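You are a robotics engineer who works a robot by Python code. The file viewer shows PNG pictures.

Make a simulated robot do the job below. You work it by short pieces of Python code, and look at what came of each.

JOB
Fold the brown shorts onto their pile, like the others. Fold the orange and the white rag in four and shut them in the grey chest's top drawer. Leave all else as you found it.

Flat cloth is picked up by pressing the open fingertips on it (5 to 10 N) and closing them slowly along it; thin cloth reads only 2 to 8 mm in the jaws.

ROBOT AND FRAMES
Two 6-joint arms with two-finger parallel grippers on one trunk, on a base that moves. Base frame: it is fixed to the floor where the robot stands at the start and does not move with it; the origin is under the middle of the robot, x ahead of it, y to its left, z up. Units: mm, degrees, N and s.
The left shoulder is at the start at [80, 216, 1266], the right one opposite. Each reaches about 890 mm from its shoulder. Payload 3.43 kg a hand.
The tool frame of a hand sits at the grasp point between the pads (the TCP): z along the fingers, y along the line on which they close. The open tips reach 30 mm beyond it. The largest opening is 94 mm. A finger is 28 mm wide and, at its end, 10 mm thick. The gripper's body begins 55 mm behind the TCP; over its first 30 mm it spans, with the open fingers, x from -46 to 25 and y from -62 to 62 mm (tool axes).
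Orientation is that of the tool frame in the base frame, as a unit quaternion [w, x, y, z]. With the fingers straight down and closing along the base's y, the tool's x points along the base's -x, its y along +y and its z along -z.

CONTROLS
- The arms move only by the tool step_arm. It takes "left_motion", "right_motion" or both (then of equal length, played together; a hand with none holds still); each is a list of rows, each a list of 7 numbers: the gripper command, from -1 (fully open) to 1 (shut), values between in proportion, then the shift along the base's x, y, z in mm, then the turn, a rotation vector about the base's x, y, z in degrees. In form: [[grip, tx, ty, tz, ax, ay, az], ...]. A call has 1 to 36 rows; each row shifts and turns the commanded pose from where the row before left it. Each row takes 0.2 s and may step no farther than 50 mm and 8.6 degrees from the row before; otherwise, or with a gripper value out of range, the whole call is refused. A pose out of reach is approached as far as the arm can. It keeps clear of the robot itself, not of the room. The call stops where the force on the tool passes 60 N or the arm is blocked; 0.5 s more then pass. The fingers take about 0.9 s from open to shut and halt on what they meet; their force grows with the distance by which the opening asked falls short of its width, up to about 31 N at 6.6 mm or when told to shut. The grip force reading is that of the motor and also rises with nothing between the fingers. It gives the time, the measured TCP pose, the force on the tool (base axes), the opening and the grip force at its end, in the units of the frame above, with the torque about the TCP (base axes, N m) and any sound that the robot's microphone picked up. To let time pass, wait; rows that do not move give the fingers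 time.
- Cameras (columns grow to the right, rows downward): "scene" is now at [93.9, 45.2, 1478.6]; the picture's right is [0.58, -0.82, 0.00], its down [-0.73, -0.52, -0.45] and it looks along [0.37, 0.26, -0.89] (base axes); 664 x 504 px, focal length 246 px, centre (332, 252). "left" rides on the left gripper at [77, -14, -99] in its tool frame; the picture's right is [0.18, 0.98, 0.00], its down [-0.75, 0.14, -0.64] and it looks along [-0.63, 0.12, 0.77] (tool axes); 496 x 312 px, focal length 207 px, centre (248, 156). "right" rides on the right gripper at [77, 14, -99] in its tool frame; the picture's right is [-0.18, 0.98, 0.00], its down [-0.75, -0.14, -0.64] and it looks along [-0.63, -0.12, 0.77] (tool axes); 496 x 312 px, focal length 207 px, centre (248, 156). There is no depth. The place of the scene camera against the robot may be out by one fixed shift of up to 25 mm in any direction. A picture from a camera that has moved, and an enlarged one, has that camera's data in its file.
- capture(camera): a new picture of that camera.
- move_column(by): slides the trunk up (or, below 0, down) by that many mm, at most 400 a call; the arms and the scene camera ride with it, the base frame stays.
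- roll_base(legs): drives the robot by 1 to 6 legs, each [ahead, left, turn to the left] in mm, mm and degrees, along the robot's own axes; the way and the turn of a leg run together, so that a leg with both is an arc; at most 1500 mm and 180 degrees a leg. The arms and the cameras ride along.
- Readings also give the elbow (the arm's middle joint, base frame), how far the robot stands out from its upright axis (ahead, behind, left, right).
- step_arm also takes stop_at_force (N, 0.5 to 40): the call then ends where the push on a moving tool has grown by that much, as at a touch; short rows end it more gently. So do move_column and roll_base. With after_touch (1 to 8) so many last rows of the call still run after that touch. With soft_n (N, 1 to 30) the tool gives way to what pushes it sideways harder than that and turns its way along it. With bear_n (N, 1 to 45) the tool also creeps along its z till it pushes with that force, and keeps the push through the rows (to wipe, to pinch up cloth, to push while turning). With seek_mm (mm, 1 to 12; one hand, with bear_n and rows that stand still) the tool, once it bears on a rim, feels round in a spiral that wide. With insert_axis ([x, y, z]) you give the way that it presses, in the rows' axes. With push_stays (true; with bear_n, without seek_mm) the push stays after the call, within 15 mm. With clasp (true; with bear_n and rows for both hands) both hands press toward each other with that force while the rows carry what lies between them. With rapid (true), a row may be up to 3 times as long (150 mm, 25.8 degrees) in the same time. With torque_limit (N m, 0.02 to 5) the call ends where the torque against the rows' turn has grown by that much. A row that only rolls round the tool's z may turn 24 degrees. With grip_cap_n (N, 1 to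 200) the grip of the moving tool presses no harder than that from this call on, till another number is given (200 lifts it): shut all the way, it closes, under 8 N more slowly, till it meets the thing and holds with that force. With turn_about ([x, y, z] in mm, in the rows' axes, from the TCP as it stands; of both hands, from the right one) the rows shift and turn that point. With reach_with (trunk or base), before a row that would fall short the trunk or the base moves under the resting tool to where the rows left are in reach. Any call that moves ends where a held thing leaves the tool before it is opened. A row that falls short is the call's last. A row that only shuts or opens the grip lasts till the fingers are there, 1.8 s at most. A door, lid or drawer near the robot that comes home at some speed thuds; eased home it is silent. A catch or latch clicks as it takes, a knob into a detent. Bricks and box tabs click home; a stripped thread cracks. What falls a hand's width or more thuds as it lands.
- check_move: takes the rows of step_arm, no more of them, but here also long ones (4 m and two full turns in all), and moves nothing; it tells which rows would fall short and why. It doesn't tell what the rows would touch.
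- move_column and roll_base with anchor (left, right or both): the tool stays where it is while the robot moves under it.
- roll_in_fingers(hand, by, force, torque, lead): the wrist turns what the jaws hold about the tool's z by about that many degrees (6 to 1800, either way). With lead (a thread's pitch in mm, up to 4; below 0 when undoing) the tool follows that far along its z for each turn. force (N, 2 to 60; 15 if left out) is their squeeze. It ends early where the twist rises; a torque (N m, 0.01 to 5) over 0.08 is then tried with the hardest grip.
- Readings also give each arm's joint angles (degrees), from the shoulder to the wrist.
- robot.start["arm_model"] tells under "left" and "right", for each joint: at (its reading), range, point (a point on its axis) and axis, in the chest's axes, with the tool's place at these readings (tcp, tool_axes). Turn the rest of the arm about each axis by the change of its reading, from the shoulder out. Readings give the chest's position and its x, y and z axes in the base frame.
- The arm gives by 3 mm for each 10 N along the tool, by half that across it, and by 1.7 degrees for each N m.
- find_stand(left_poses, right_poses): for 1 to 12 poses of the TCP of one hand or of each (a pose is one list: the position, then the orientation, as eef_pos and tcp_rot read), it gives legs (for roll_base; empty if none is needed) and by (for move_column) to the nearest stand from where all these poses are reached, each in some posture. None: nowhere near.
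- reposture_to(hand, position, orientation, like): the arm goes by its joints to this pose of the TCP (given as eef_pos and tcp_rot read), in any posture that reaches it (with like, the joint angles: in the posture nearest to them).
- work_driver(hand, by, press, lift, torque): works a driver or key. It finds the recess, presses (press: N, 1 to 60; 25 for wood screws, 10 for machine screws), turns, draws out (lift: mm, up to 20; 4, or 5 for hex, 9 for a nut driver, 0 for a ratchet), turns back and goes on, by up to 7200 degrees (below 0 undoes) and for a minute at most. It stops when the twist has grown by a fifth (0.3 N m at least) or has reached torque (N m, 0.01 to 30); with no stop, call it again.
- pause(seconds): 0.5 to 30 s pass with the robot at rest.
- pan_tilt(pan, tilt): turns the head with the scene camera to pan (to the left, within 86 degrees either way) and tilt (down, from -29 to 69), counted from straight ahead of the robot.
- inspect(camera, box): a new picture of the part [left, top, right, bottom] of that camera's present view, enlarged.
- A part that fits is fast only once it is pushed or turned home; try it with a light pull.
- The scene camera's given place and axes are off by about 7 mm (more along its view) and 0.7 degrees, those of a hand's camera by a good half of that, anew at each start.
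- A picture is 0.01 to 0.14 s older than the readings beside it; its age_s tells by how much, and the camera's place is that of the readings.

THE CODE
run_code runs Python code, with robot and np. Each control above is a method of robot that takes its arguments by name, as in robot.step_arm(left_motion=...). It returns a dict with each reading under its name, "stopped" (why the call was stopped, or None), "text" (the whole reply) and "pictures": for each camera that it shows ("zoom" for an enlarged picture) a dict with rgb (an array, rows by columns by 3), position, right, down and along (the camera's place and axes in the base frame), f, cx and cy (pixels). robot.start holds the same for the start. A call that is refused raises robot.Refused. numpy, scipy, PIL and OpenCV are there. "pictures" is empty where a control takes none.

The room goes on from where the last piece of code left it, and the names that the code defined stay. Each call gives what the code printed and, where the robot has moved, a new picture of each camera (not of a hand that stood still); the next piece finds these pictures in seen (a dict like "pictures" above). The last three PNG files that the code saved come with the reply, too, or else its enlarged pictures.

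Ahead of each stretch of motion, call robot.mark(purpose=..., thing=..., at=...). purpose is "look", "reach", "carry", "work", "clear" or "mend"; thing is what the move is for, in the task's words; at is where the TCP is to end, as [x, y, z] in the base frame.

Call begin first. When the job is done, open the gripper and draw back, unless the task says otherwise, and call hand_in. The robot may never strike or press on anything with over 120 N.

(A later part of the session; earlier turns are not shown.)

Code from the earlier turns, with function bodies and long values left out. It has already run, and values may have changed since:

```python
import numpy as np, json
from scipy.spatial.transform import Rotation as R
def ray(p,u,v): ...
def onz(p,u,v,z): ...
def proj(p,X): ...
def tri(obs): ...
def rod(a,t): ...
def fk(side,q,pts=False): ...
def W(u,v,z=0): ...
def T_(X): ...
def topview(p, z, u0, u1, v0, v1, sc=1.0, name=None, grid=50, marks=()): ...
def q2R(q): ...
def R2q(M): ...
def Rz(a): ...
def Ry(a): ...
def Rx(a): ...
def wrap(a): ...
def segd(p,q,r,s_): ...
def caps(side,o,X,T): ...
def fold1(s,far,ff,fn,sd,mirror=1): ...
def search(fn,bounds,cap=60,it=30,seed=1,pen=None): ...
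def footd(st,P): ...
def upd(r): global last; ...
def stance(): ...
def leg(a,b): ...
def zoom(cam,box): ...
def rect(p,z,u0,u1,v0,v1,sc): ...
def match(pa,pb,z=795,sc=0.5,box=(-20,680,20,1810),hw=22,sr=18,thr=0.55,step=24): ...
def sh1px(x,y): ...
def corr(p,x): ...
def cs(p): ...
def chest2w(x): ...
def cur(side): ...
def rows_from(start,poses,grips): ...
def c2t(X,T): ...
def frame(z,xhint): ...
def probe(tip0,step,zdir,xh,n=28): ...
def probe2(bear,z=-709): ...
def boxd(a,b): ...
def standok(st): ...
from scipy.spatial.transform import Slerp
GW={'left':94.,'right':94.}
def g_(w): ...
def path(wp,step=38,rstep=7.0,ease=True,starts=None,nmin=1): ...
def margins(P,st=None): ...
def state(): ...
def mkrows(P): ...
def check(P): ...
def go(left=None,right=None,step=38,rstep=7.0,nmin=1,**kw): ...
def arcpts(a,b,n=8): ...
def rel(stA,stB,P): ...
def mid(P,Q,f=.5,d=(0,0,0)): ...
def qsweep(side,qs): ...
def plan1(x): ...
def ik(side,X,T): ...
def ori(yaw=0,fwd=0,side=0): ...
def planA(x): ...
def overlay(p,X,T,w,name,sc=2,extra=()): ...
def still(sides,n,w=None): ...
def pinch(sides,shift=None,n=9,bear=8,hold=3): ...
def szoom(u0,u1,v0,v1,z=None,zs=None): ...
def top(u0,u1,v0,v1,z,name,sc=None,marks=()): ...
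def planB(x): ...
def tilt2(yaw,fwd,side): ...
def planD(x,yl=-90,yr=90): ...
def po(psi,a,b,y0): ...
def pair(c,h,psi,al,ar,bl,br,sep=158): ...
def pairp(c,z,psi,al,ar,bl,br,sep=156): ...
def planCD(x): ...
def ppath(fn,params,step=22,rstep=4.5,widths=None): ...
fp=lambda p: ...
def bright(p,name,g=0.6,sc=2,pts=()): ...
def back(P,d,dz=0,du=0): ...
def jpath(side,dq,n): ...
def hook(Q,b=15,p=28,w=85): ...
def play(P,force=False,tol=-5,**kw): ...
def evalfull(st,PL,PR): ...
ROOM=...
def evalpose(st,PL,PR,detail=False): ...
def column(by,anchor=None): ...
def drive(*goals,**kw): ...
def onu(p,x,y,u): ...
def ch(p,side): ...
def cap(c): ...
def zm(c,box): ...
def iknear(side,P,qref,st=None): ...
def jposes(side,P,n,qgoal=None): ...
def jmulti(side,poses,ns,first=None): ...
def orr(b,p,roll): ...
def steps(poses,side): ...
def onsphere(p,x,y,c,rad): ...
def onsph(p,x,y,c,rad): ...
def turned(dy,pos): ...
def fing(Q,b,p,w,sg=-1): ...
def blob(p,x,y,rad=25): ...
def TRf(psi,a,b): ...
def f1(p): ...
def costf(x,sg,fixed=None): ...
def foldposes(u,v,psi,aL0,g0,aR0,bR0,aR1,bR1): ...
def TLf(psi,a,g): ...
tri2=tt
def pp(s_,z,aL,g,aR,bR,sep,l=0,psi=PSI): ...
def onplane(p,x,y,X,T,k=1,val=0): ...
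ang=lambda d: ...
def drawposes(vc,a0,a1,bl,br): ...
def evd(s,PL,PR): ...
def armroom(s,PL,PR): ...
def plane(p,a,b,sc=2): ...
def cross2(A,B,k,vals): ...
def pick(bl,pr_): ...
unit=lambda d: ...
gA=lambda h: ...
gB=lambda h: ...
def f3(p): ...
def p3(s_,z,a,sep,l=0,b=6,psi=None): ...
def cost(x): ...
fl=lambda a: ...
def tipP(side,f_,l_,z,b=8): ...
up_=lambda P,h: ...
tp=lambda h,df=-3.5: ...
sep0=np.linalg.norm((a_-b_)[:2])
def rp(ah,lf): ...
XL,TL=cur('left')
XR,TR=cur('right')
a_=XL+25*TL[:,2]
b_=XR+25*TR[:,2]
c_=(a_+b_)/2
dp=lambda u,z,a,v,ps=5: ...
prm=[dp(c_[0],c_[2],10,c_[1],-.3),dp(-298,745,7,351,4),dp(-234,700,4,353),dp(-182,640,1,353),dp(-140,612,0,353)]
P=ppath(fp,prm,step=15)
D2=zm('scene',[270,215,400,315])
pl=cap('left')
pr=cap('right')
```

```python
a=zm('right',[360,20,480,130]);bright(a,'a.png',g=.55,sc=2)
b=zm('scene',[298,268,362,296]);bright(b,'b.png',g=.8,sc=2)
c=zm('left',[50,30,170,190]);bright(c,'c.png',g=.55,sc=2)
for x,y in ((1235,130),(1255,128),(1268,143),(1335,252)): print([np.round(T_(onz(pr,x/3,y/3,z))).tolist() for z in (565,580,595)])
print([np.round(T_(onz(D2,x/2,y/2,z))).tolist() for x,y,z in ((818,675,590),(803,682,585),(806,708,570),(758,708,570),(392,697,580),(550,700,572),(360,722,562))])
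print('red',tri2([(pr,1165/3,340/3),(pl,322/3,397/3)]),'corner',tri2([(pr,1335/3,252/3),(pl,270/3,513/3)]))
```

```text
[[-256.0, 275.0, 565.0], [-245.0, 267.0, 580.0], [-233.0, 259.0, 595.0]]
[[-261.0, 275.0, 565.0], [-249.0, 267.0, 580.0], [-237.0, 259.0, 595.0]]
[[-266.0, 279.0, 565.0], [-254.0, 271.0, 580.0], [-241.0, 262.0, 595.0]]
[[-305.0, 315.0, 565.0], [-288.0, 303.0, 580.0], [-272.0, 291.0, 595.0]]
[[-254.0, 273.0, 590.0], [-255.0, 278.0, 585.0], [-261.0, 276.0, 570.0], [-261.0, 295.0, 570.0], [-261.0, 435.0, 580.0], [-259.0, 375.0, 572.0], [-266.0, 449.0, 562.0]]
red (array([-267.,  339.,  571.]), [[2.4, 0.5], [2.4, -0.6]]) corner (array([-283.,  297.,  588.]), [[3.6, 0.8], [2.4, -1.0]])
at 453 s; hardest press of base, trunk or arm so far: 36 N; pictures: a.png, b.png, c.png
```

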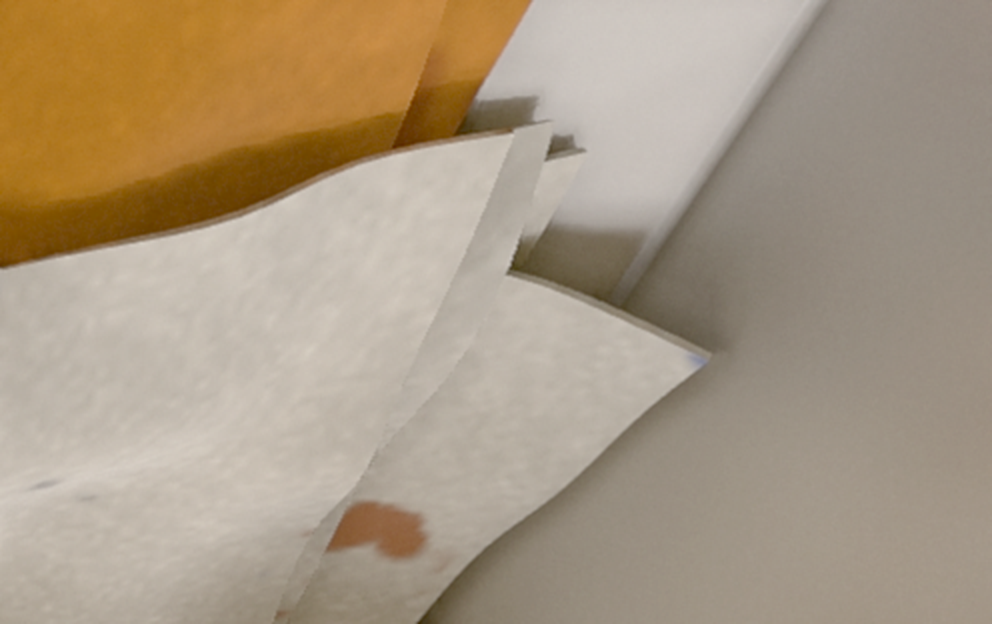

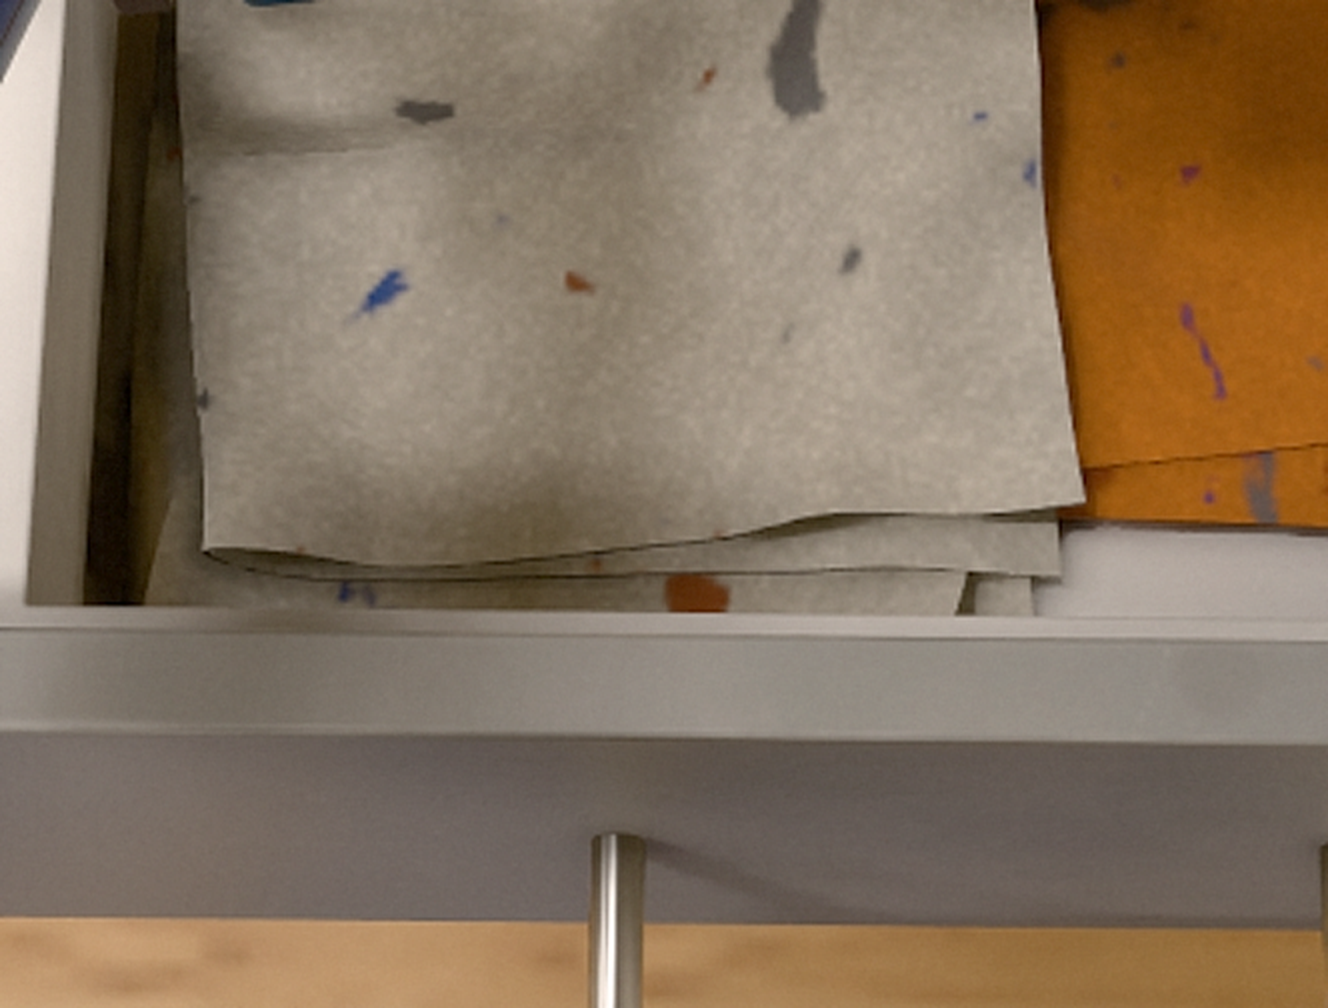

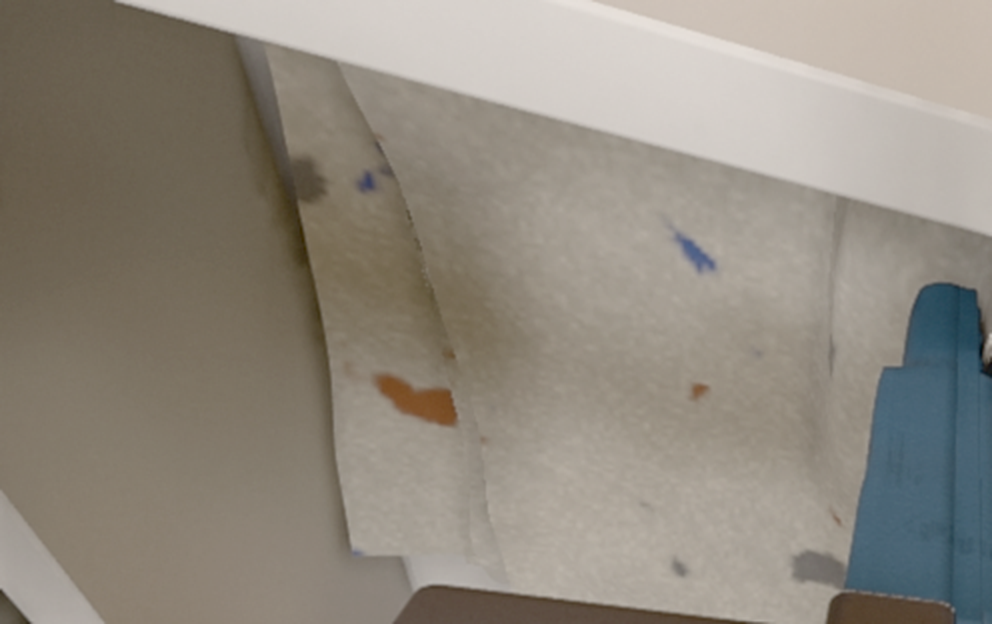

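```python
import inspect as _i
print(state())
for s in ['left','right']:
    X,T=cur(s); print(s,np.round(X,1),np.round(T,3), GW[s])
print(stance())
zm('scene',[270,215,400,315])
```

```text
left X [-145.   412.8  636.3] z [0.01, -0.07, -1.0] y [1.0, 0.09, 0.0] F [1.3, -0.5, 0.4] w 3.5 gf 30.4 q [-18.  15.   0.  66.   4. -78. -67.]
right X [-134.9  289.3  635.9] z [-0.01, 0.23, -0.97] y [-1.0, -0.08, -0.01] F [-1.6, 0.2, 1.3] w 3.8 gf 31.0 q [-15.  17.   0.  61.  13. -76. -84.]
None
left [-145.   412.8  636.3] [[-0.1  1.   0. ]
 [ 1.   0.1 -0.1]
 [-0.1  0.  -1. ]] 0.0
right [-134.9  289.3  635.9] [[ 0.1 -1.  -0. ]
 [-1.  -0.1  0.2]
 [-0.2 -0.  -1. ]] 0.0
[-641.4  347.7   -0.5 1272.7]
at 453 s; hardest press of base, trunk or arm so far: 36 N; pictures: 669_zoom.png
```

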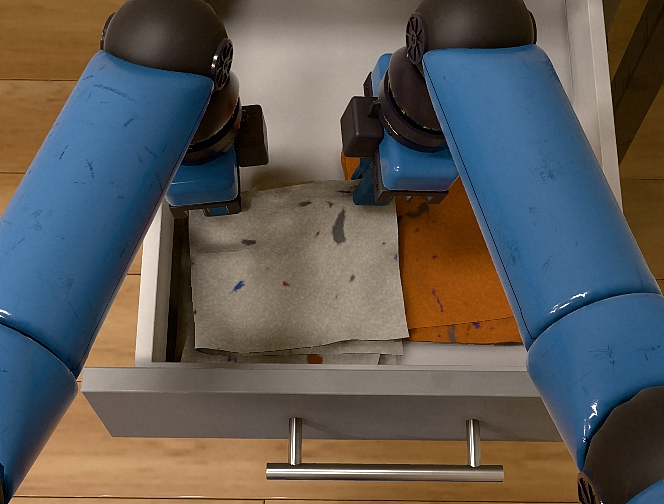

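```python
P=ppath(fp,[dp(-140,612,0,353),dp(-120,602,0,353),dp(-104,594,0,353)],step=12)
print(margins(P)[:4])
robot.mark(purpose='carry',thing='white rag',at=list(W(*P['left'][0][-1][0])))
r=play(P,hold=2)
state()
zm('scene',[270,215,400,315])
```

```text
[(46, 'arms'), (45, 'rightlim'), (36, 'rightlim'), (26, 'rightlim')]
{'left_mean force': [1.17, -1.6, -0.55], 'right_mean force': [-0.82, 0.41, 2.42], "left joints allow a turn about the tool's z of": [100.0, -240.0], "right joints allow a turn about the tool's z of": [260.0, -80.0], 'hardest press of base, trunk or arm so far': '36 N', 'stops so far': 1}
left X [-109.7  413.2  619. ] z [0.01, -0.07, -1.0] y [1.0, 0.09, 0.0] F [1.3, -1.5, -0.9] w 3.5 gf 30.8 q [-16.  23.   0.  50.   4. -71. -69.]
right X [-98.7 289.6 618.5] z [-0.03, 0.22, -0.98] y [-1.0, -0.09, 0.0] F [-0.5, 0.4, 3.3] w 3.8 gf 31.4 q [-14.  28.   0.  41.  14. -68. -87.]
at 455 s; hardest press of base, trunk or arm so far: 36 N; pictures: scene, right, left, 672_zoom.png
```

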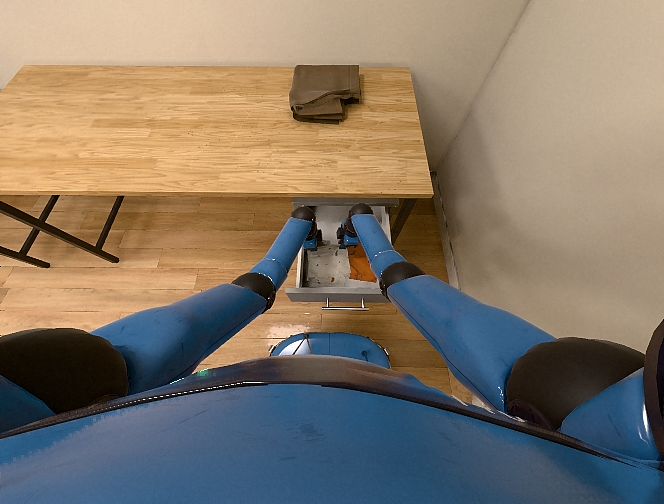

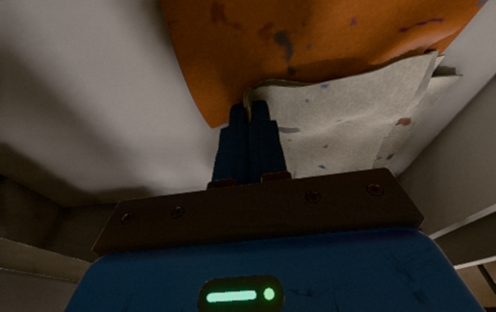

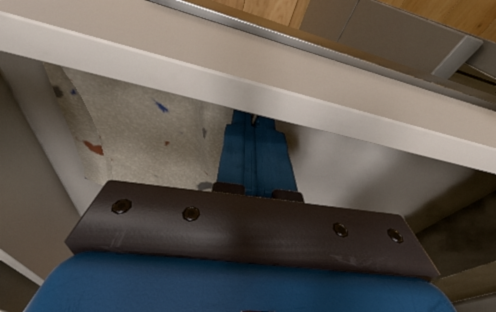

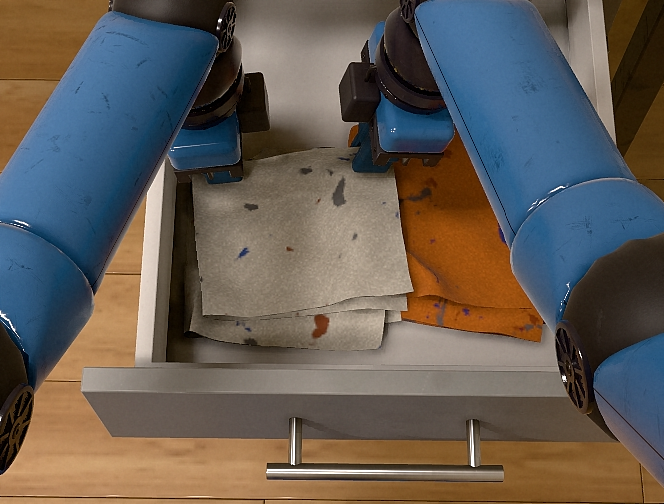

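```python
p=zm('scene',[295,235,365,290])
bright(p,'w1.png',0.75,1)
print(p['rgb'].shape)
```

```text
(504, 664, 3)
at 455 s; hardest press of base, trunk or arm so far: 36 N; pictures: w1.png
```

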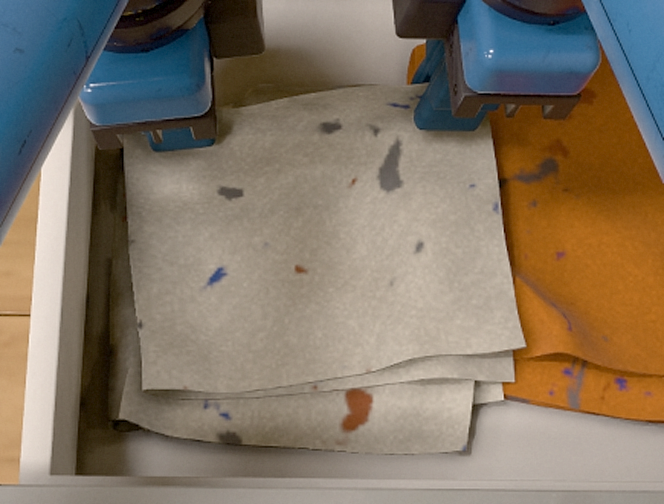

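```python
for nm,(x,y),zs in [('top FL',(143,390),(572,585)),('top FR',(525,347),(585,600)),('2nd FR',(514,382),(580,590)),('3rd FR',(467,452),(570,580)),('4th FR',(504,400),(568,575)),('low FL',(119,418),(565,575)),('low mid',(300,448),(565,572)),('top mid',(300,386),(572,582)),('crease mid',(300,95),(590,605)),('crease R',(490,110),(600,620)),('floor corner',(80,472),(560,640))]:
    print(nm,[np.round(T_(onz(p,x,y,z))).tolist() for z in zs])
import copy
pr=zm('right',[230,20,496,200]); bright(pr,'w2.png',0.6,1)
pl=zm('left',[20,40,280,220]); bright(pl,'w3.png',0.6,1)
```

```text
top FL [[-232.0, 432.0, 572.0], [-236.0, 431.0, 585.0]]
top FR [[-215.0, 269.0, 585.0], [-221.0, 270.0, 600.0]]
2nd FR [[-229.0, 274.0, 580.0], [-233.0, 274.0, 590.0]]
3rd FR [[-257.0, 293.0, 570.0], [-260.0, 294.0, 580.0]]
4th FR [[-234.0, 277.0, 568.0], [-236.0, 278.0, 575.0]]
low FL [[-242.0, 442.0, 565.0], [-246.0, 441.0, 575.0]]
low mid [[-255.0, 364.0, 565.0], [-257.0, 364.0, 572.0]]
top mid [[-230.0, 365.0, 572.0], [-233.0, 364.0, 582.0]]
crease mid [[-100.0, 367.0, 590.0], [-107.0, 366.0, 605.0]]
crease R [[-111.0, 283.0, 600.0], [-121.0, 284.0, 620.0]]
floor corner [[-265.0, 458.0, 560.0], [-288.0, 448.0, 640.0]]
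at 455 s; hardest press of base, trunk or arm so far: 36 N; pictures: w2.png, w3.png
```

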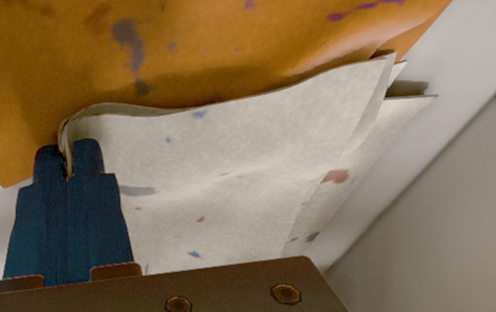

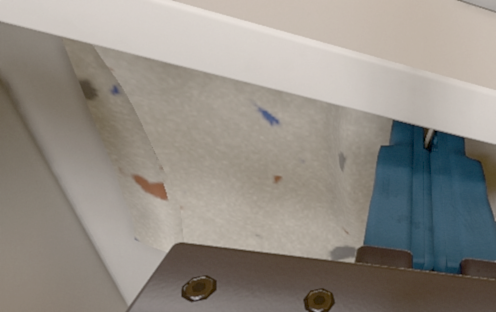

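```python
XL,TL=cur('left');XR,TR=cur('right')
wp={'left':[(XL+[13,0,3],TL,24),(XL+[13,0,25],TL,24),(XL+[5,0,80],TL,24)],
    'right':[(XR+[13,0,3],TR,24),(XR+[13,0,25],TR,24),(XR+[5,0,80],TR,24)]}
P1=path({s:l[:1] for s,l in wp.items()},step=5,nmin=4)
print(margins(P1)[:5])
print(ROOM)
```

```text
[(20, 'rightlim'), (17, 'rightlim'), (15, 'rightlim'), (14, 'rightlim')]
{'table': (array([  0.,   0., 765.]), array([ 717., 1795.,  801.])), 'chest': (array([20., 85.,  0.]), array([600., 502., 704.])), 'wall': (array([ 735., -500.,    0.]), array([ 900., 3000., 2500.])), 'drawer': (array([-325.,   85.,  535.]), array([ 30., 502., 678.]))}
at 455 s; hardest press of base, trunk or arm so far: 36 N; pictures: none, as the robot has not moved
```

```python
st=stance()
TH50=hook([0,0,0],0,50)[1]
Lrest=(np.array([-300,600,830.]),TL)
dr=ROOM.pop('drawer')
for dz in [0,-40,-80]:
  for p_ in [45,55,65]:
    for b_ in [0,15]:
        Th=hook([0,0,0],b_,p_)[1]
        s2=np.array(st);s2[3]+=dz
        o=[]
        for u in [-400,-380,-300,-150,-25]:
            m=evalpose(s2,Lrest,(np.array([u,294,610.]),Th),True);m={k:v for k,v in m.items() if not k.endswith('q')};k=min(m,key=m.get);o.append((round(m[k]),k))
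        print(dz,p_,b_,o)
ROOM['drawer']=dr
```

```text
0 45 0 [(-84, 'rightlim'), (-64, 'rightlim'), (-14, 'leftlim'), (-14, 'leftlim'), (-14, 'leftlim')]
0 45 15 [(-125, 'rightlim'), (-46, 'rightlim'), (-14, 'leftlim'), (-14, 'leftlim'), (-14, 'leftlim')]
0 55 0 [(-56, 'rightlim'), (-37, 'rightlim'), (-14, 'leftlim'), (-14, 'leftlim'), (-14, 'leftlim')]
0 55 15 [(-41, 'rightlim'), (-20, 'rightlim'), (-14, 'leftlim'), (-14, 'leftlim'), (-14, 'leftlim')]
0 65 0 [(-28, 'rightlim'), (-14, 'leftlim'), (-14, 'leftlim'), (-14, 'leftlim'), (-14, 'leftlim')]
0 65 15 [(-15, 'rightlim'), (-14, 'leftlim'), (-14, 'leftlim'), (-14, 'leftlim'), (-14, 'leftlim')]
-40 45 0 [(-84, 'rightlim'), (-64, 'rightlim'), (-39, 'leftlim'), (-39, 'leftlim'), (-39, 'leftlim')]
-40 45 15 [(-141, 'rightlim'), (-46, 'rightlim'), (-39, 'leftlim'), (-39, 'leftlim'), (-39, 'leftlim')]
-40 55 0 [(-56, 'rightlim'), (-39, 'leftlim'), (-39, 'leftlim'), (-39, 'leftlim'), (-39, 'leftlim')]
-40 55 15 [(-41, 'rightlim'), (-39, 'leftlim'), (-39, 'leftlim'), (-39, 'leftlim'), (-39, 'leftlim')]
-40 65 0 [(-39, 'leftlim'), (-39, 'leftlim'), (-39, 'leftlim'), (-39, 'leftlim'), (-39, 'leftlim')]
-40 65 15 [(-39, 'leftlim'), (-39, 'leftlim'), (-39, 'leftlim'), (-39, 'leftlim'), (-39, 'leftlim')]
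-80 45 0 [(-84, 'rightlim'), (-65, 'leftlim'), (-65, 'leftlim'), (-65, 'leftlim'), (-65, 'leftlim')]
-80 45 15 [(-157, 'rightlim'), (-65, 'leftlim'), (-65, 'leftlim'), (-65, 'leftlim'), (-65, 'leftlim')]
-80 55 0 [(-65, 'leftlim'), (-65, 'leftlim'), (-65, 'leftlim'), (-65, 'leftlim'), (-65, 'leftlim')]
-80 55 15 [(-65, 'leftlim'), (-65, 'leftlim'), (-65, 'leftlim'), (-65, 'leftlim'), (-65, 'leftlim')]
-80 65 0 [(-65, 'leftlim'), (-65, 'leftlim'), (-65, 'leftlim'), (-65, 'leftlim'), (-65, 'leftlim')]
-80 65 15 [(-65, 'leftlim'), (-65, 'leftlim'), (-65, 'leftlim'), (-65, 'leftlim'), (-65, 'leftlim')]
at 455 s; hardest press of base, trunk or arm so far: 36 N; pictures: none, as the robot has not moved
```

```python
dr=ROOM.pop('drawer')
def mm(s2,PL,PR):
    m=evalpose(s2,PL,PR,True);m={k:v for k,v in m.items() if not k.endswith('q')};k=min(m,key=m.get);return (round(m[k]),k)
for Lp in [(-260,560,790),(-300,600,760),(-330,620,740),(-250,600,760)]:
    print(Lp,[ (a,mm(st,(np.array(Lp,float),Ry(-a)@TL),cur('right'))) for a in (0,15,30)])
for dz in [0,-40,-70]:
  for p_ in [50,60,70,80,90]:
        Th=hook([0,0,0],0,p_)[1]
        s2=np.array(st);s2[3]+=dz
        print(dz,p_,[mm(s2,None,(np.array([u,280,615.]),Th)) for u in [-400,-380,-300,-200,-100,-25]], mm(s2,None,(np.array([-390,270,730.]),Th)))
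ROOM['drawer']=dr
```

```text
(-260, 560, 790) [(0, (9, 'leftlim')), (15, (21, 'rightlim')), (30, (21, 'rightlim'))]
(-300, 600, 760) [(0, (21, 'rightlim')), (15, (21, 'leftbody')), (30, (-19, 'leftbody'))]
(-330, 620, 740) [(0, (21, 'rightlim')), (15, (-39, 'leftlim')), (30, (-92, 'leftbody'))]
(-250, 600, 760) [(0, (21, 'rightlim')), (15, (21, 'rightlim')), (30, (21, 'leftbody'))]
0 50 [(-67, 'rightlim'), (-46, 'rightlim'), (10, 'rightbody'), (28, 'rightbody'), (41, 'rightbody'), (22, 'rightlim')] (-53, 'rightlim')
0 60 [(-37, 'rightlim'), (-18, 'rightlim'), (16, 'rightbody'), (32, 'rightbody'), (52, 'rightbody'), (19, 'rightlim')] (-22, 'rightlim')
0 70 [(-7, 'rightlim'), (3, 'rightbody'), (23, 'rightbody'), (34, 'rightbody'), (57, 'rightlim'), (8, 'rightlim')] (3, 'rightbody')
0 80 [(8, 'rightbody'), (15, 'rightbody'), (29, 'rightbody'), (36, 'rightbody'), (42, 'rightlim'), (-55, 'rightreach')] (13, 'rightbody')
0 90 [(17, 'rightbody'), (23, 'rightbody'), (33, 'rightbody'), (48, 'rightbody'), (19, 'rightlim'), (-79, 'rightreach')] (21, 'rightbody')
-40 50 [(-67, 'rightlim'), (-46, 'rightlim'), (9, 'rightbody'), (29, 'rightbody'), (37, 'rightbody'), (52, 'rightlim')] (-53, 'rightlim')
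-40 60 [(-37, 'rightlim'), (-18, 'rightlim'), (16, 'rightbody'), (32, 'rightbody'), (45, 'rightbody'), (47, 'rightlim')] (-22, 'rightlim')
-40 70 [(-7, 'rightlim'), (4, 'rightbody'), (24, 'rightbody'), (33, 'rightbody'), (62, 'rightbody'), (34, 'rightlim')] (3, 'rightbody')
-40 80 [(8, 'rightbody'), (16, 'rightbody'), (29, 'rightbody'), (35, 'rightbody'), (69, 'rightlim'), (8, 'righttable')] (13, 'rightbody')
-40 90 [(17, 'rightbody'), (22, 'rightbody'), (32, 'rightbody'), (43, 'rightbody'), (46, 'rightlim'), (-54, 'rightreach')] (21, 'rightbody')
-70 50 [(-67, 'rightlim'), (-46, 'rightlim'), (9, 'rightbody'), (30, 'rightbody'), (36, 'rightbody'), (73, 'rightbody')] (-53, 'rightlim')
-70 60 [(-37, 'rightlim'), (-18, 'rightlim'), (17, 'rightbody'), (31, 'rightbody'), (42, 'rightbody'), (67, 'rightlim')] (-22, 'rightlim')
-70 70 [(-7, 'rightlim'), (4, 'rightbody'), (25, 'rightbody'), (33, 'rightbody'), (58, 'rightbody'), (40, 'righttable')] (3, 'rightbody')
-70 80 [(8, 'rightbody'), (15, 'rightbody'), (28, 'rightbody'), (36, 'rightbody'), (82, 'righttable'), (8, 'righttable')] (13, 'rightbody')
-70 90 [(17, 'rightbody'), (21, 'rightbody'), (31, 'rightbody'), (42, 'rightbody'), (47, 'righttable'), (-24, 'righttable')] (8, 'rightlim')
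at 455 s; hardest press of base, trunk or arm so far: 36 N; pictures: none, as the robot has not moved
```

```python
robot.mark(purpose='clear',thing='white rag',at=list(W(*(XR+[-5,-10,95]))))
wp={'left':[(XL+[11,0,3],TL,24),(XL+[12,0,25],TL,24),(XL+[-5,8,95],TL,24)],
    'right':[(XR+[11,0,3],TR,24),(XR+[12,0,25],TR,24),(XR+[-5,-10,95],TR,24)]}
P1=path({s:l[:1] for s,l in wp.items()},step=5,nmin=4)
P2=path({s:l[1:] for s,l in wp.items()},step=22,starts={s:l[0][:2] for s,l in wp.items()})
P={s:(P1[s][0]+[P1[s][0][-1]]+P2[s][0],np.r_[P1[s][1],24,np.full(len(P2[s][0]),24.)]) for s in wp}
print(margins(P))
r=play(P)
state()
p=zm('scene',[285,225,385,305]); bright(p,'w1.png',0.8,1)
```

```text
[(20, 'rightlim'), (18, 'rightlim'), (16, 'rightlim'), (15, 'rightlim'), (15, 'rightlim'), (22, 'rightlim'), (38, 'rightlim'), (51, 'arms'), (59, 'arms'), (64, 'arms')]
{"left joints allow a turn about the tool's z of": [100.0, -240.0], "right joints allow a turn about the tool's z of": [250.0, -90.0], 'hardest press of base, trunk or arm so far': '36 N', 'stops so far': 1}
left X [-115.1  420.9  713.7] z [0.0, -0.07, -1.0] y [1.0, 0.09, -0.0] F [2.2, -0.6, -0.8] w 23.5 gf 0.1 q [-16.  17.   0.  76.   4. -92. -69.]
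right X [-104.5  279.3  713.1] z [-0.03, 0.22, -0.98] y [-1.0, -0.09, 0.01] F [-0.6, 1.1, 1.1] w 23.8 gf 0.1 q [-13.  20.   0.  71.  13. -90. -83.]
at 458 s; hardest press of base, trunk or arm so far: 36 N; pictures: scene, right, left, w1.png
```

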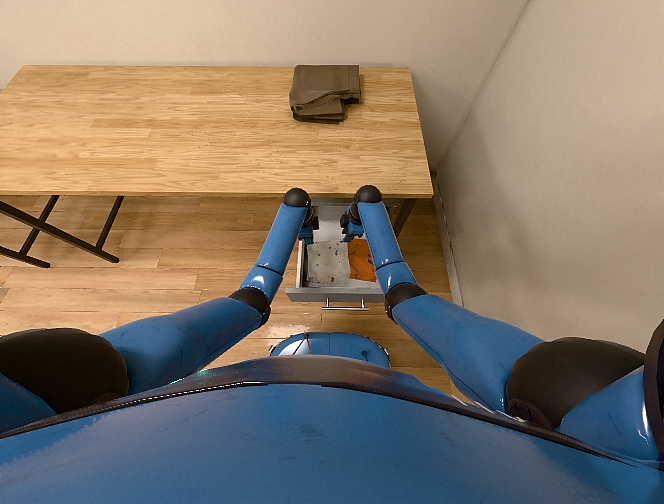

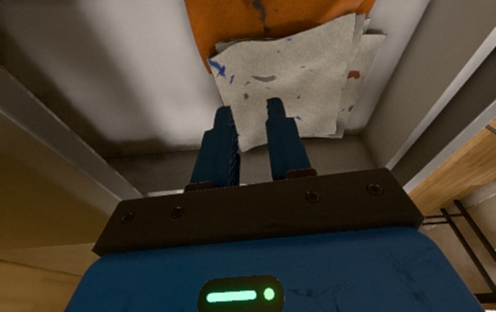

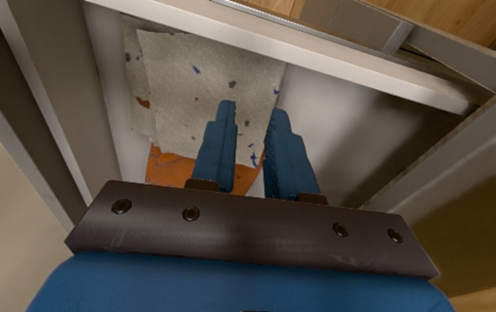

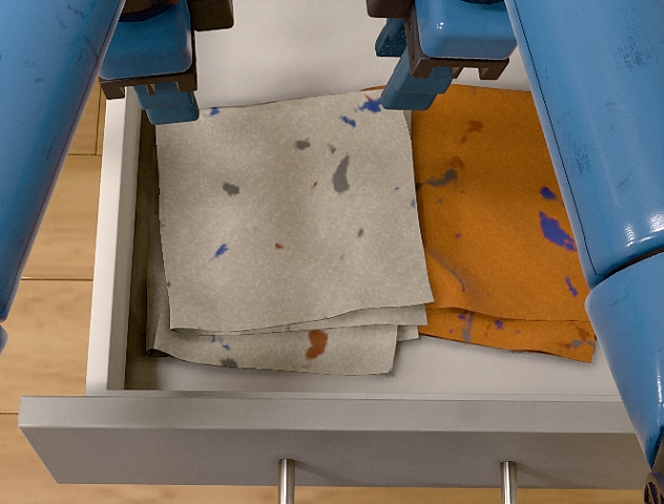

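```python
from scipy.spatial import ConvexHull
pts={'top FL':(171,329,578),'top FR':(434,302,588),'2nd FR':(427,324,584),'3rd FR':(391,375,572),'4th FR':(418,338,572),'low FL':(146,350,566),'low mid':(240,367,566),'low L':(150,230,566),'BL':(156,112,575),'B mid':(290,98,578),'BR':(400,88,585),'R mid':(417,200,585)}
Q={k:T_(onz(p,*v)) for k,v in pts.items()}
for k,v in Q.items(): print(k,np.round(v))
print('hull',ConvexHull(np.array([q[:2] for q in Q.values()])).volume/165**2)
ph=zm('scene',[300,280,390,325]); bright(ph,'w2.png',0.9,1)
pr=zm('right',[190,0,400,160]); bright(pr,'w3.png',0.7,1)
```

```text
top FL [-233.  431.  578.]
top FR [-217.  269.  588.]
2nd FR [-230.  273.  584.]
3rd FR [-259.  295.  572.]
4th FR [-235.  278.  572.]
low FL [-243.  447.  566.]
low mid [-253.  388.  566.]
low L [-162.  449.  566.]
BL [-82. 448. 575.]
B mid [-72. 360. 578.]
BR [-67. 288. 585.]
R mid [-147.  278.  585.]
hull 1.1219488578613461
at 458 s; hardest press of base, trunk or arm so far: 36 N; pictures: w2.png, w3.png
```

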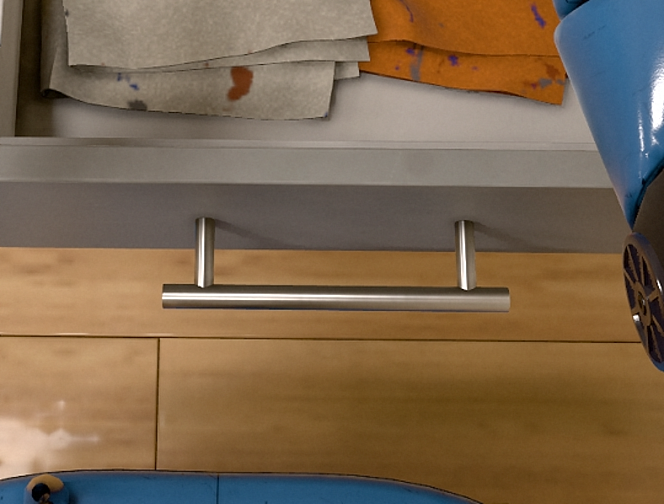

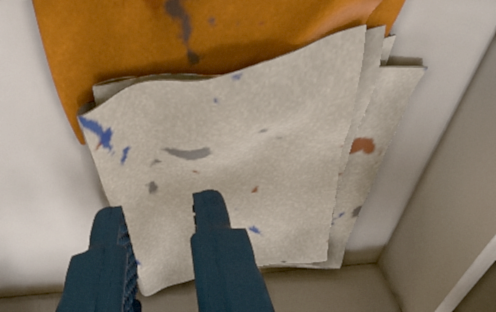

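```python
print([np.round(T_(onz(ph,x,y,z))) for x,y,z in [(163,295,607),(510,299,607),(205,220,607),(464,222,607),(300,183,677),(300,147,677)]])
def pushpose(ub,p_,v=262,gap=0,zb=607,d=17,b=0):
    T=hook([0,0,0],b,p_)[1]
    # bar lies on the finger's front face (-y), d mm from the tip
    X=np.array([ub-gap,v,zb])+T[:,1]*17-(30-d)*T[:,2]
    return X,T
dr=ROOM.pop('drawer')
for v in (235,262,290):
    print(v,[mm(st,None,pushpose(ub,p_,v,g)) for ub,p_,g in [(-360,84,20),(-360,80,20),(-360,78,0),(-300,72,0),(-200,64,0),(-100,58,0),(-9,55,0),(0,55,0)]])
ROOM['drawer']=dr
for ub,p_,g in [(-360,82,20),(-360,78,0),(-9,55,0)]:
    X,T=pushpose(ub,p_,262,g);print(np.round(X),'tip',np.round(X+30*T[:,2]-10*T[:,1]),'body corner',np.round(X-55*T[:,2]-62*T[:,1]),np.round(X-150*T[:,2]-50*T[:,1]))
```

```text
[array([-358.,  377.,  607.]), array([-358.,  209.,  607.]), array([-321.,  357.,  607.]), array([-321.,  230.,  607.]), array([-320.,  313.,  677.]), array([-303.,  313.,  677.])]
235 [(24, 'rightbody'), (22, 'rightbody'), (24, 'rightbody'), (30, 'rightbody'), (37, 'rightbody'), (43, 'rightbody'), (28, 'rightlim'), (22, 'rightlim')]
262 [(17, 'rightbody'), (13, 'rightbody'), (17, 'rightbody'), (25, 'rightbody'), (33, 'rightbody'), (41, 'rightbody'), (23, 'rightlim'), (18, 'rightlim')]
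290 [(12, 'rightbody'), (6, 'rightbody'), (11, 'rightbody'), (20, 'rightbody'), (30, 'rightbody'), (40, 'rightbody'), (17, 'rightlim'), (12, 'rightlim')]
[-399.  262.  618.] tip [-385.  262.  589.] body corner [-345.  262.  681.] [-370.  262.  773.]
[-379.  262.  616.] tip [-363.  262.  589.] body corner [-330.  262.  683.] [-362.  262.  773.]
[-30. 262. 608.] tip [ -5. 262. 589.] body corner [-11. 262. 689.] [-75. 262. 759.]
at 458 s; hardest press of base, trunk or arm so far: 36 N; pictures: none, as the robot has not moved
```

```python
XL,TL=cur('left');XR,TR=cur('right')
Xp,Tp=pushpose(-359,82,252,22)
TLr=Ry(-12)@TL
wp={'right':[(np.array([-230,262,738.]),mid(TR,Tp) if False else Slerp([0,1],R.from_matrix([TR,Tp]))(0.5).as_matrix(),10),(np.array([-372,252,732.]),Tp,0),(np.array([-402,252,685.]),Tp,0),(Xp,Tp,0)],
    'left':[(np.array([-165,485,745.]),Ry(-4)@TL,45),(np.array([-215,555,765.]),Ry(-8)@TL,70),(np.array([-230,580,770.]),Ry(-10)@TL,85),(np.array([-240,600,772.]),TLr,94)]}
P=path(wp,step=36)
print(margins(P)); print(check(P))
print([np.round(x).tolist() for x,_ in P['right'][0]])
```

```text
[(65, 'leftlim'), (58, 'leftlim'), (42, 'rightbody'), (40, 'rightbody'), (37, 'rightbody'), (33, 'rightbody'), (27, 'rightbody'), (20, 'rightbody'), (17, 'rightbody'), (17, 'rightbody'), (17, 'rightbody')]
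every row is in reach
[[-123.0, 276.0, 719.0], [-162.0, 270.0, 729.0], [-200.0, 265.0, 736.0], [-239.0, 261.0, 738.0], [-282.0, 257.0, 737.0], [-324.0, 254.0, 736.0], [-361.0, 252.0, 733.0], [-389.0, 252.0, 717.0], [-402.0, 252.0, 677.0], [-401.0, 252.0, 638.0], [-400.0, 252.0, 618.0]]
at 458 s; hardest press of base, trunk or arm so far: 36 N; pictures: scene
```

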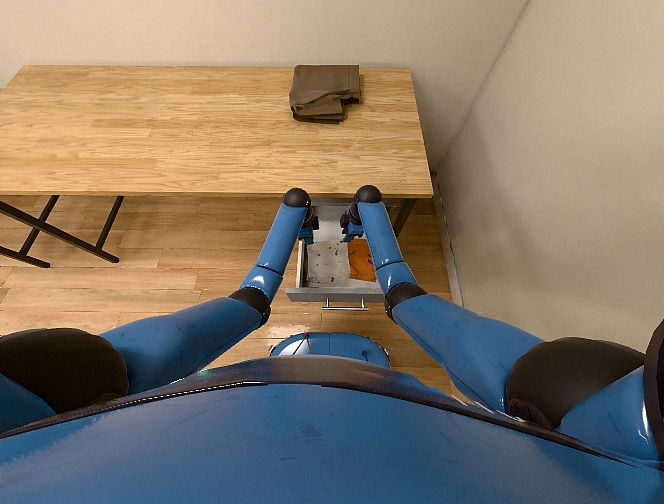

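```python
P=path(wp,step=30)
robot.mark(purpose='reach',thing="top drawer's handle",at=list(W(*Xp)))
r=play(P)
state()
p=zm('scene',[275,195,405,320]); bright(p,'w1.png',0.85,1)
```

```text
{"left joints allow a turn about the tool's z of": [70.0, -260.0], "right joints allow a turn about the tool's z of": [220.0, -120.0], 'hardest press of base, trunk or arm so far': '36 N', 'stops so far': 1}
left X [-239.4  599.6  771.5] z [0.21, -0.07, -0.98] y [0.98, 0.09, 0.2] F [1.1, -1.1, -0.1] w 92.4 gf 0.0 q [ 11. -11.   0. 119.   6. -97. -95.]
right X [-399.2  252.2  617.4] z [0.14, -0.0, -0.99] y [-0.99, -0.0, -0.14] F [-1.6, 0.8, 1.2] w 0.0 gf 24.6 q [-42. -25.   0. 102.  -6. -71. -47.]
at 461 s; hardest press of base, trunk or arm so far: 36 N; pictures: scene, right, left, w1.png
```

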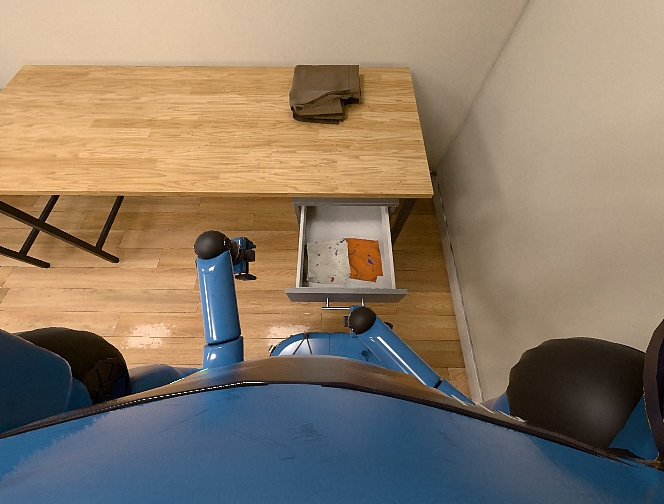

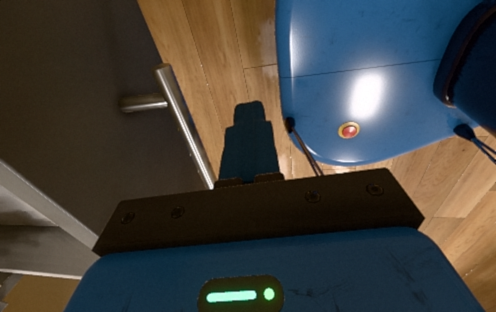

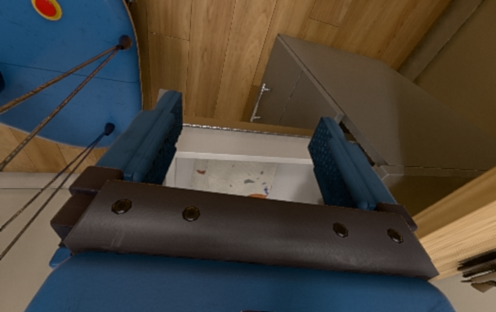

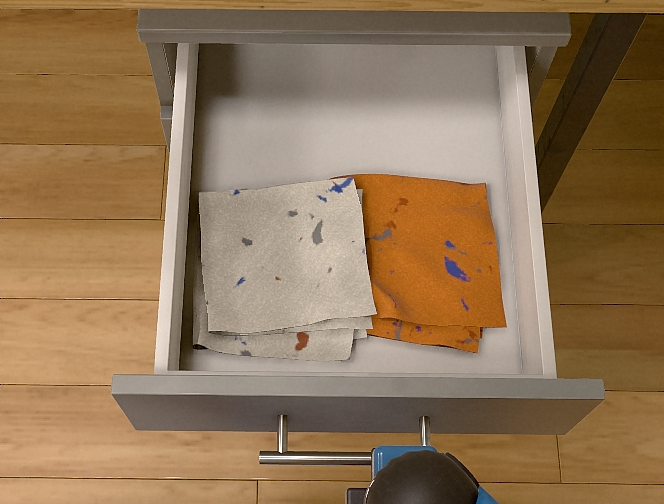

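```python
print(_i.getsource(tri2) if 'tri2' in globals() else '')
pr=seen['right']
def ray(p,x,y):
    d=np.array(p['along'])+np.array(p['right'])*(x-p['cx'])/p['f']+np.array(p['down'])*(y-p['cy'])/p['f'];return np.array(p['position'],float),d/np.linalg.norm(d)
def tri_(rs):
    A=sum(np.eye(3)-np.outer(d,d) for o,d in rs);b=sum((np.eye(3)-np.outer(d,d))@o for o,d in rs);X=np.linalg.solve(A,b)
    return np.round(T_(X),1),[round(np.linalg.norm(np.cross(X-o,d)),1) for o,d in rs]
print(tri_([ray(pr,164,68),ray(ph,510,299)]))
print(tri_([ray(pr,121,105),ray(ph,464,222)]))
print([np.round(T_(onz(pr,x,y,607))) for x,y in [(164,68),(121,105),(212,185)]])
```

```text
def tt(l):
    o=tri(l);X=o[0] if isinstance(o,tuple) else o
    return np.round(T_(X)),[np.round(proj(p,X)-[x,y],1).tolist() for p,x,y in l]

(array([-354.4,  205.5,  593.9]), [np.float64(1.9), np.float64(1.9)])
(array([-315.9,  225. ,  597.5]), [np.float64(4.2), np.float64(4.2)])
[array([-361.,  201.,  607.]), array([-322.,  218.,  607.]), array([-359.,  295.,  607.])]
at 461 s; hardest press of base, trunk or arm so far: 36 N; pictures: none, as the robot has not moved
```

```python
dr=ROOM.pop('drawer')
steps=[8,10,10,13,18,24,28,30,30,30,30,30,28,24,18,12,8,6]
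ub=-381+np.cumsum(steps);print(ub)
pp=np.interp(ub,[-381,-359,-300,-200,-100,-20],[82,78,71,63,58,55])
zb=np.interp(ub,[-381,-359],[607,603])
poses=[pushpose(u,a,252,0,z) for u,a,z in zip(ub,pp,zb)]
P={'right':(poses,np.zeros(len(poses)))}
print(margins(P))
robot.mark(purpose='work',thing="grey chest's top drawer",at=list(W(*pushpose(-9,55,252,0,603)[0])))
r=play(P)
state()
if not r['stopped']:
    poses=[pushpose(u,55,252,0,603) for u in np.arange(ub[-1]+3,1,3.)]
    r=play({'right':(poses,np.zeros(len(poses)))},stop_at_force=9)
    print(r['text'][:1500]);state()
p=zm('scene',[275,165,405,265]); bright(p,'w1.png',0.7,1)
```

```text
[-373 -363 -353 -340 -322 -298 -270 -240 -210 -180 -150 -120  -92  -68  -50  -38  -30  -24]
[(18, 'rightbody'), (19, 'rightbody'), (21, 'rightbody'), (24, 'rightbody'), (24, 'rightbody'), (26, 'rightbody'), (30, 'rightbody'), (32, 'rightbody'), (34, 'rightbody'), (37, 'rightbody'), (38, 'rightbody'), (38, 'rightbody'), (42, 'leftbody'), (42, 'leftbody'), (42, 'leftbody'), (40, 'rightlim'), (35, 'rightlim'), (32, 'rightlim')]
{"right joints allow a turn about the tool's z of": [230.0, -110.0], 'hardest press of base, trunk or arm so far': '36 N', 'stops so far': 1}
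left X [-239.2  599.4  771.3] z [0.21, -0.07, -0.98] y [0.98, 0.09, 0.2] F [1.0, 0.2, -0.3] w 92.4 gf 0.0 q [ 11. -11.   0. 119.   6. -97. -95.]
right X [-45.4 252.  602.5] z [0.57, 0.0, -0.82] y [-0.82, 0.0, -0.57] F [-5.0, -0.1, -4.6] w 0.0 gf 24.4 q [-17.  18.   0.  47. -17. -32. -61.]
{"right joints allow a turn about the tool's z of": [230.0, -110.0], 'heard': 'click', 'hardest press of base, trunk or arm so far': '36 N', 'stops so far': 1}
time_s: 466.8
left_eef_pos: [124.0, 589.6, 771.4]
left_tcp_rot: [0.098, 0.63, 0.769, 0.051]
left_ft_force: [1.0, 0.2, 0.0]
left_moment: [-0.25, 0.04, 0.03]
left_gripper_width: 92.4
left_finger_force: 0.0
left_joint angles: [10.9, -10.8, 0.0, 118.6, 6.2, -96.6, -94.7]
left_elbow: [-220.0, 505.0, 910.0]
right_eef_pos: [382.3, 271.2, 604.8]
right_tcp_rot: [-0.224, 0.715, -0.631, 0.202]
right_ft_force: [-2.4, 0.8, -0.4]
right_moment: [0.12, -0.01, -0.03]
right_gripper_width: 0.0
right_finger_force: 23.9
right_joint angles: [-16.4, 23.5, 0.0, 38.3, -19.3, -29.2, -60.1]
right_elbow: [23.0, 156.0, 955.0]
right joints allow a turn about the tool's z of: [230.0, -110.0]
trunk travel left (down, up): [-604.0, 236.0]
robot x, y, heading: [-241.0, 289.4, 6.5]
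stands out: [650.0, 410.0, 370.0, 370.0]
chest position: [-244.8, 291.6, 1272.7]
chest axes: [[0.9937, 0.1119, 0.0], [-0.1119, 0.9937, -0.0001], [0.0, 0.0001, 1.0]]
head pan, tilt: [0.1, 65.9]
heard: click
hardest press of base, trunk or arm so far: 36 N
stops so far: 1
left X [-239.6  599.5  771.4] z [0.21, -0.07, -0.98] y [0.98, 0.08, 0.2] F [1.0, 0.2, 0.0] w 92.4 gf 0.0 q [ 11. -11.   0. 119.   6. -97. -95.]
right X [-21.4 252.4 604.8] z [0.58, -0.0, -0.82] y [-0.82, -0.01, -0.58] F [-2.4, 0.8, -0.4] w 0.0 gf 23.9 q [-16.  24.   0.  38. -19. -29. -60.]
at 467 s; hardest press of base, trunk or arm so far: 36 N; pictures: scene, right, w1.png
```

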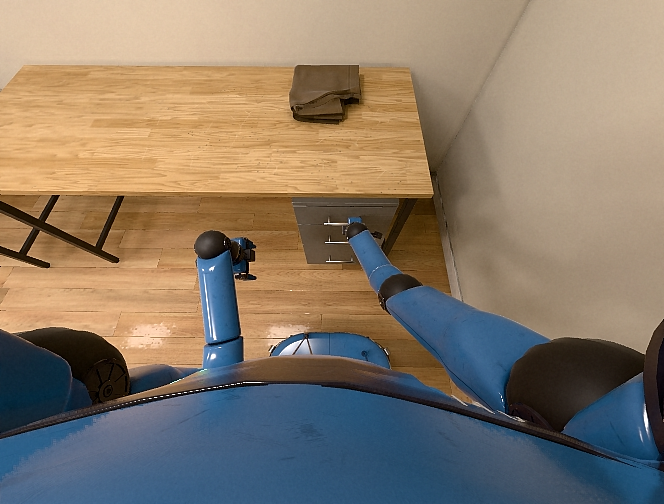

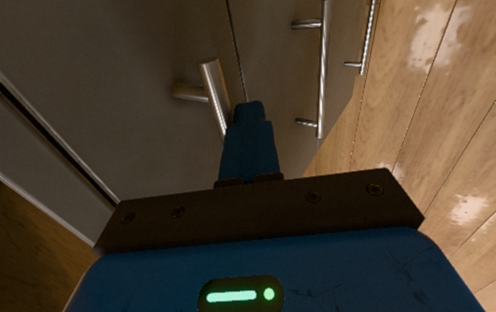

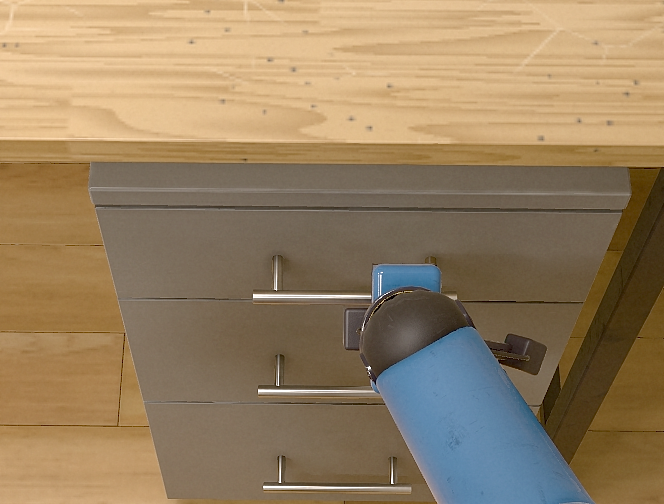

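```python
p1=zm('scene',[285,192,335,230]); bright(p1,'w1.png',0.6,1)
p2=zm('right',[0,0,330,208]); bright(p2,'w2.png',0.45,1)
p3=zm('left',[230,10,440,170]); bright(p3,'w3.png',0.55,1)
for x,y,z in [(253,296,607),(277,258,607)]: print(np.round(T_(onz(p,x,y,z))))
print([np.round(T_(onz(seen['right'],x,y,607))) for x,y in [(209,62),(176,88)]])
```

```text
[ -9. 377. 607.]
[ 28. 358. 607.]
[array([-12., 200., 607.]), array([ 24., 215., 607.])]
at 467 s; hardest press of base, trunk or arm so far: 36 N; pictures: w1.png, w2.png, w3.png
```

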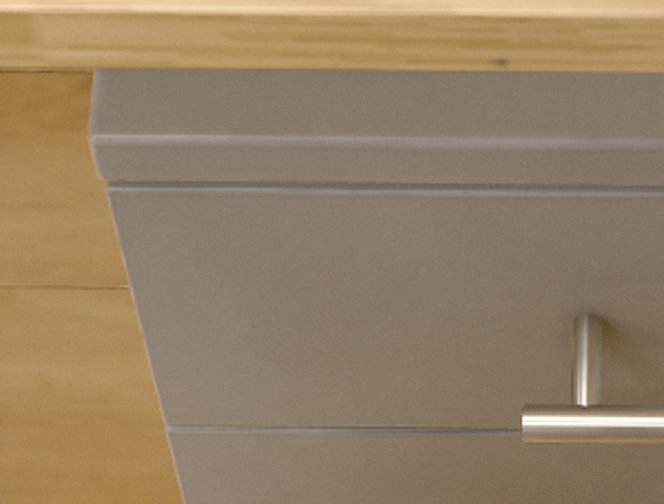

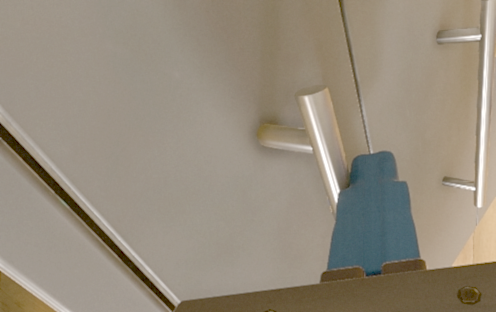

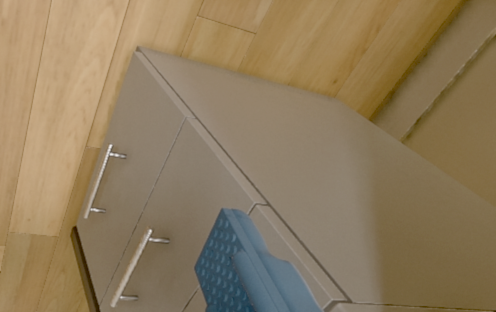

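```python
XR,TR=cur('right')
Te=hook([0,0,0],0,68)[1]
wp={'right':[(XR+[-45,0,8],TR,0),(np.array([-150,215,665.]),hook([0,0,0],0,62)[1],50),(np.array([-240,150,740.]),Te,94)]}
P=path(wp,step=32);print(margins(P))
robot.mark(purpose='clear',thing="grey chest's top drawer",at=list(W(-240,150,740)))
r=play(P,hold=1);state();print(r.get('heard'))
p1=zm('scene',[270,45,385,135]); bright(p1,'w1.png',0.7,1)
p2=zm('scene',[275,180,415,285]); bright(p2,'w2.png',0.7,1)
```

```text
[(30, 'rightlim'), (42, 'leftbody'), (42, 'leftbody'), (41, 'rightbody'), (42, 'leftbody'), (42, 'leftbody'), (42, 'leftbody'), (42, 'leftbody'), (42, 'leftbody')]
{"right joints allow a turn about the tool's z of": [250.0, -80.0], 'hardest press of base, trunk or arm so far': '36 N', 'stops so far': 1}
left X [-239.5  599.5  771.5] z [0.21, -0.07, -0.98] y [0.98, 0.09, 0.2] F [0.7, 0.5, -0.5] w 92.4 gf 0.0 q [ 11. -11.   0. 119.   6. -97. -95.]
right X [-240.   150.2  740.3] z [0.38, 0.0, -0.93] y [-0.93, 0.0, -0.38] F [1.5, 1.1, -0.7] w 94.0 gf 0.0 q [ -5. -18.   0. 117.  -2. -77. -86.]
None
at 469 s; hardest press of base, trunk or arm so far: 36 N; pictures: scene, right, w1.png, w2.png
```

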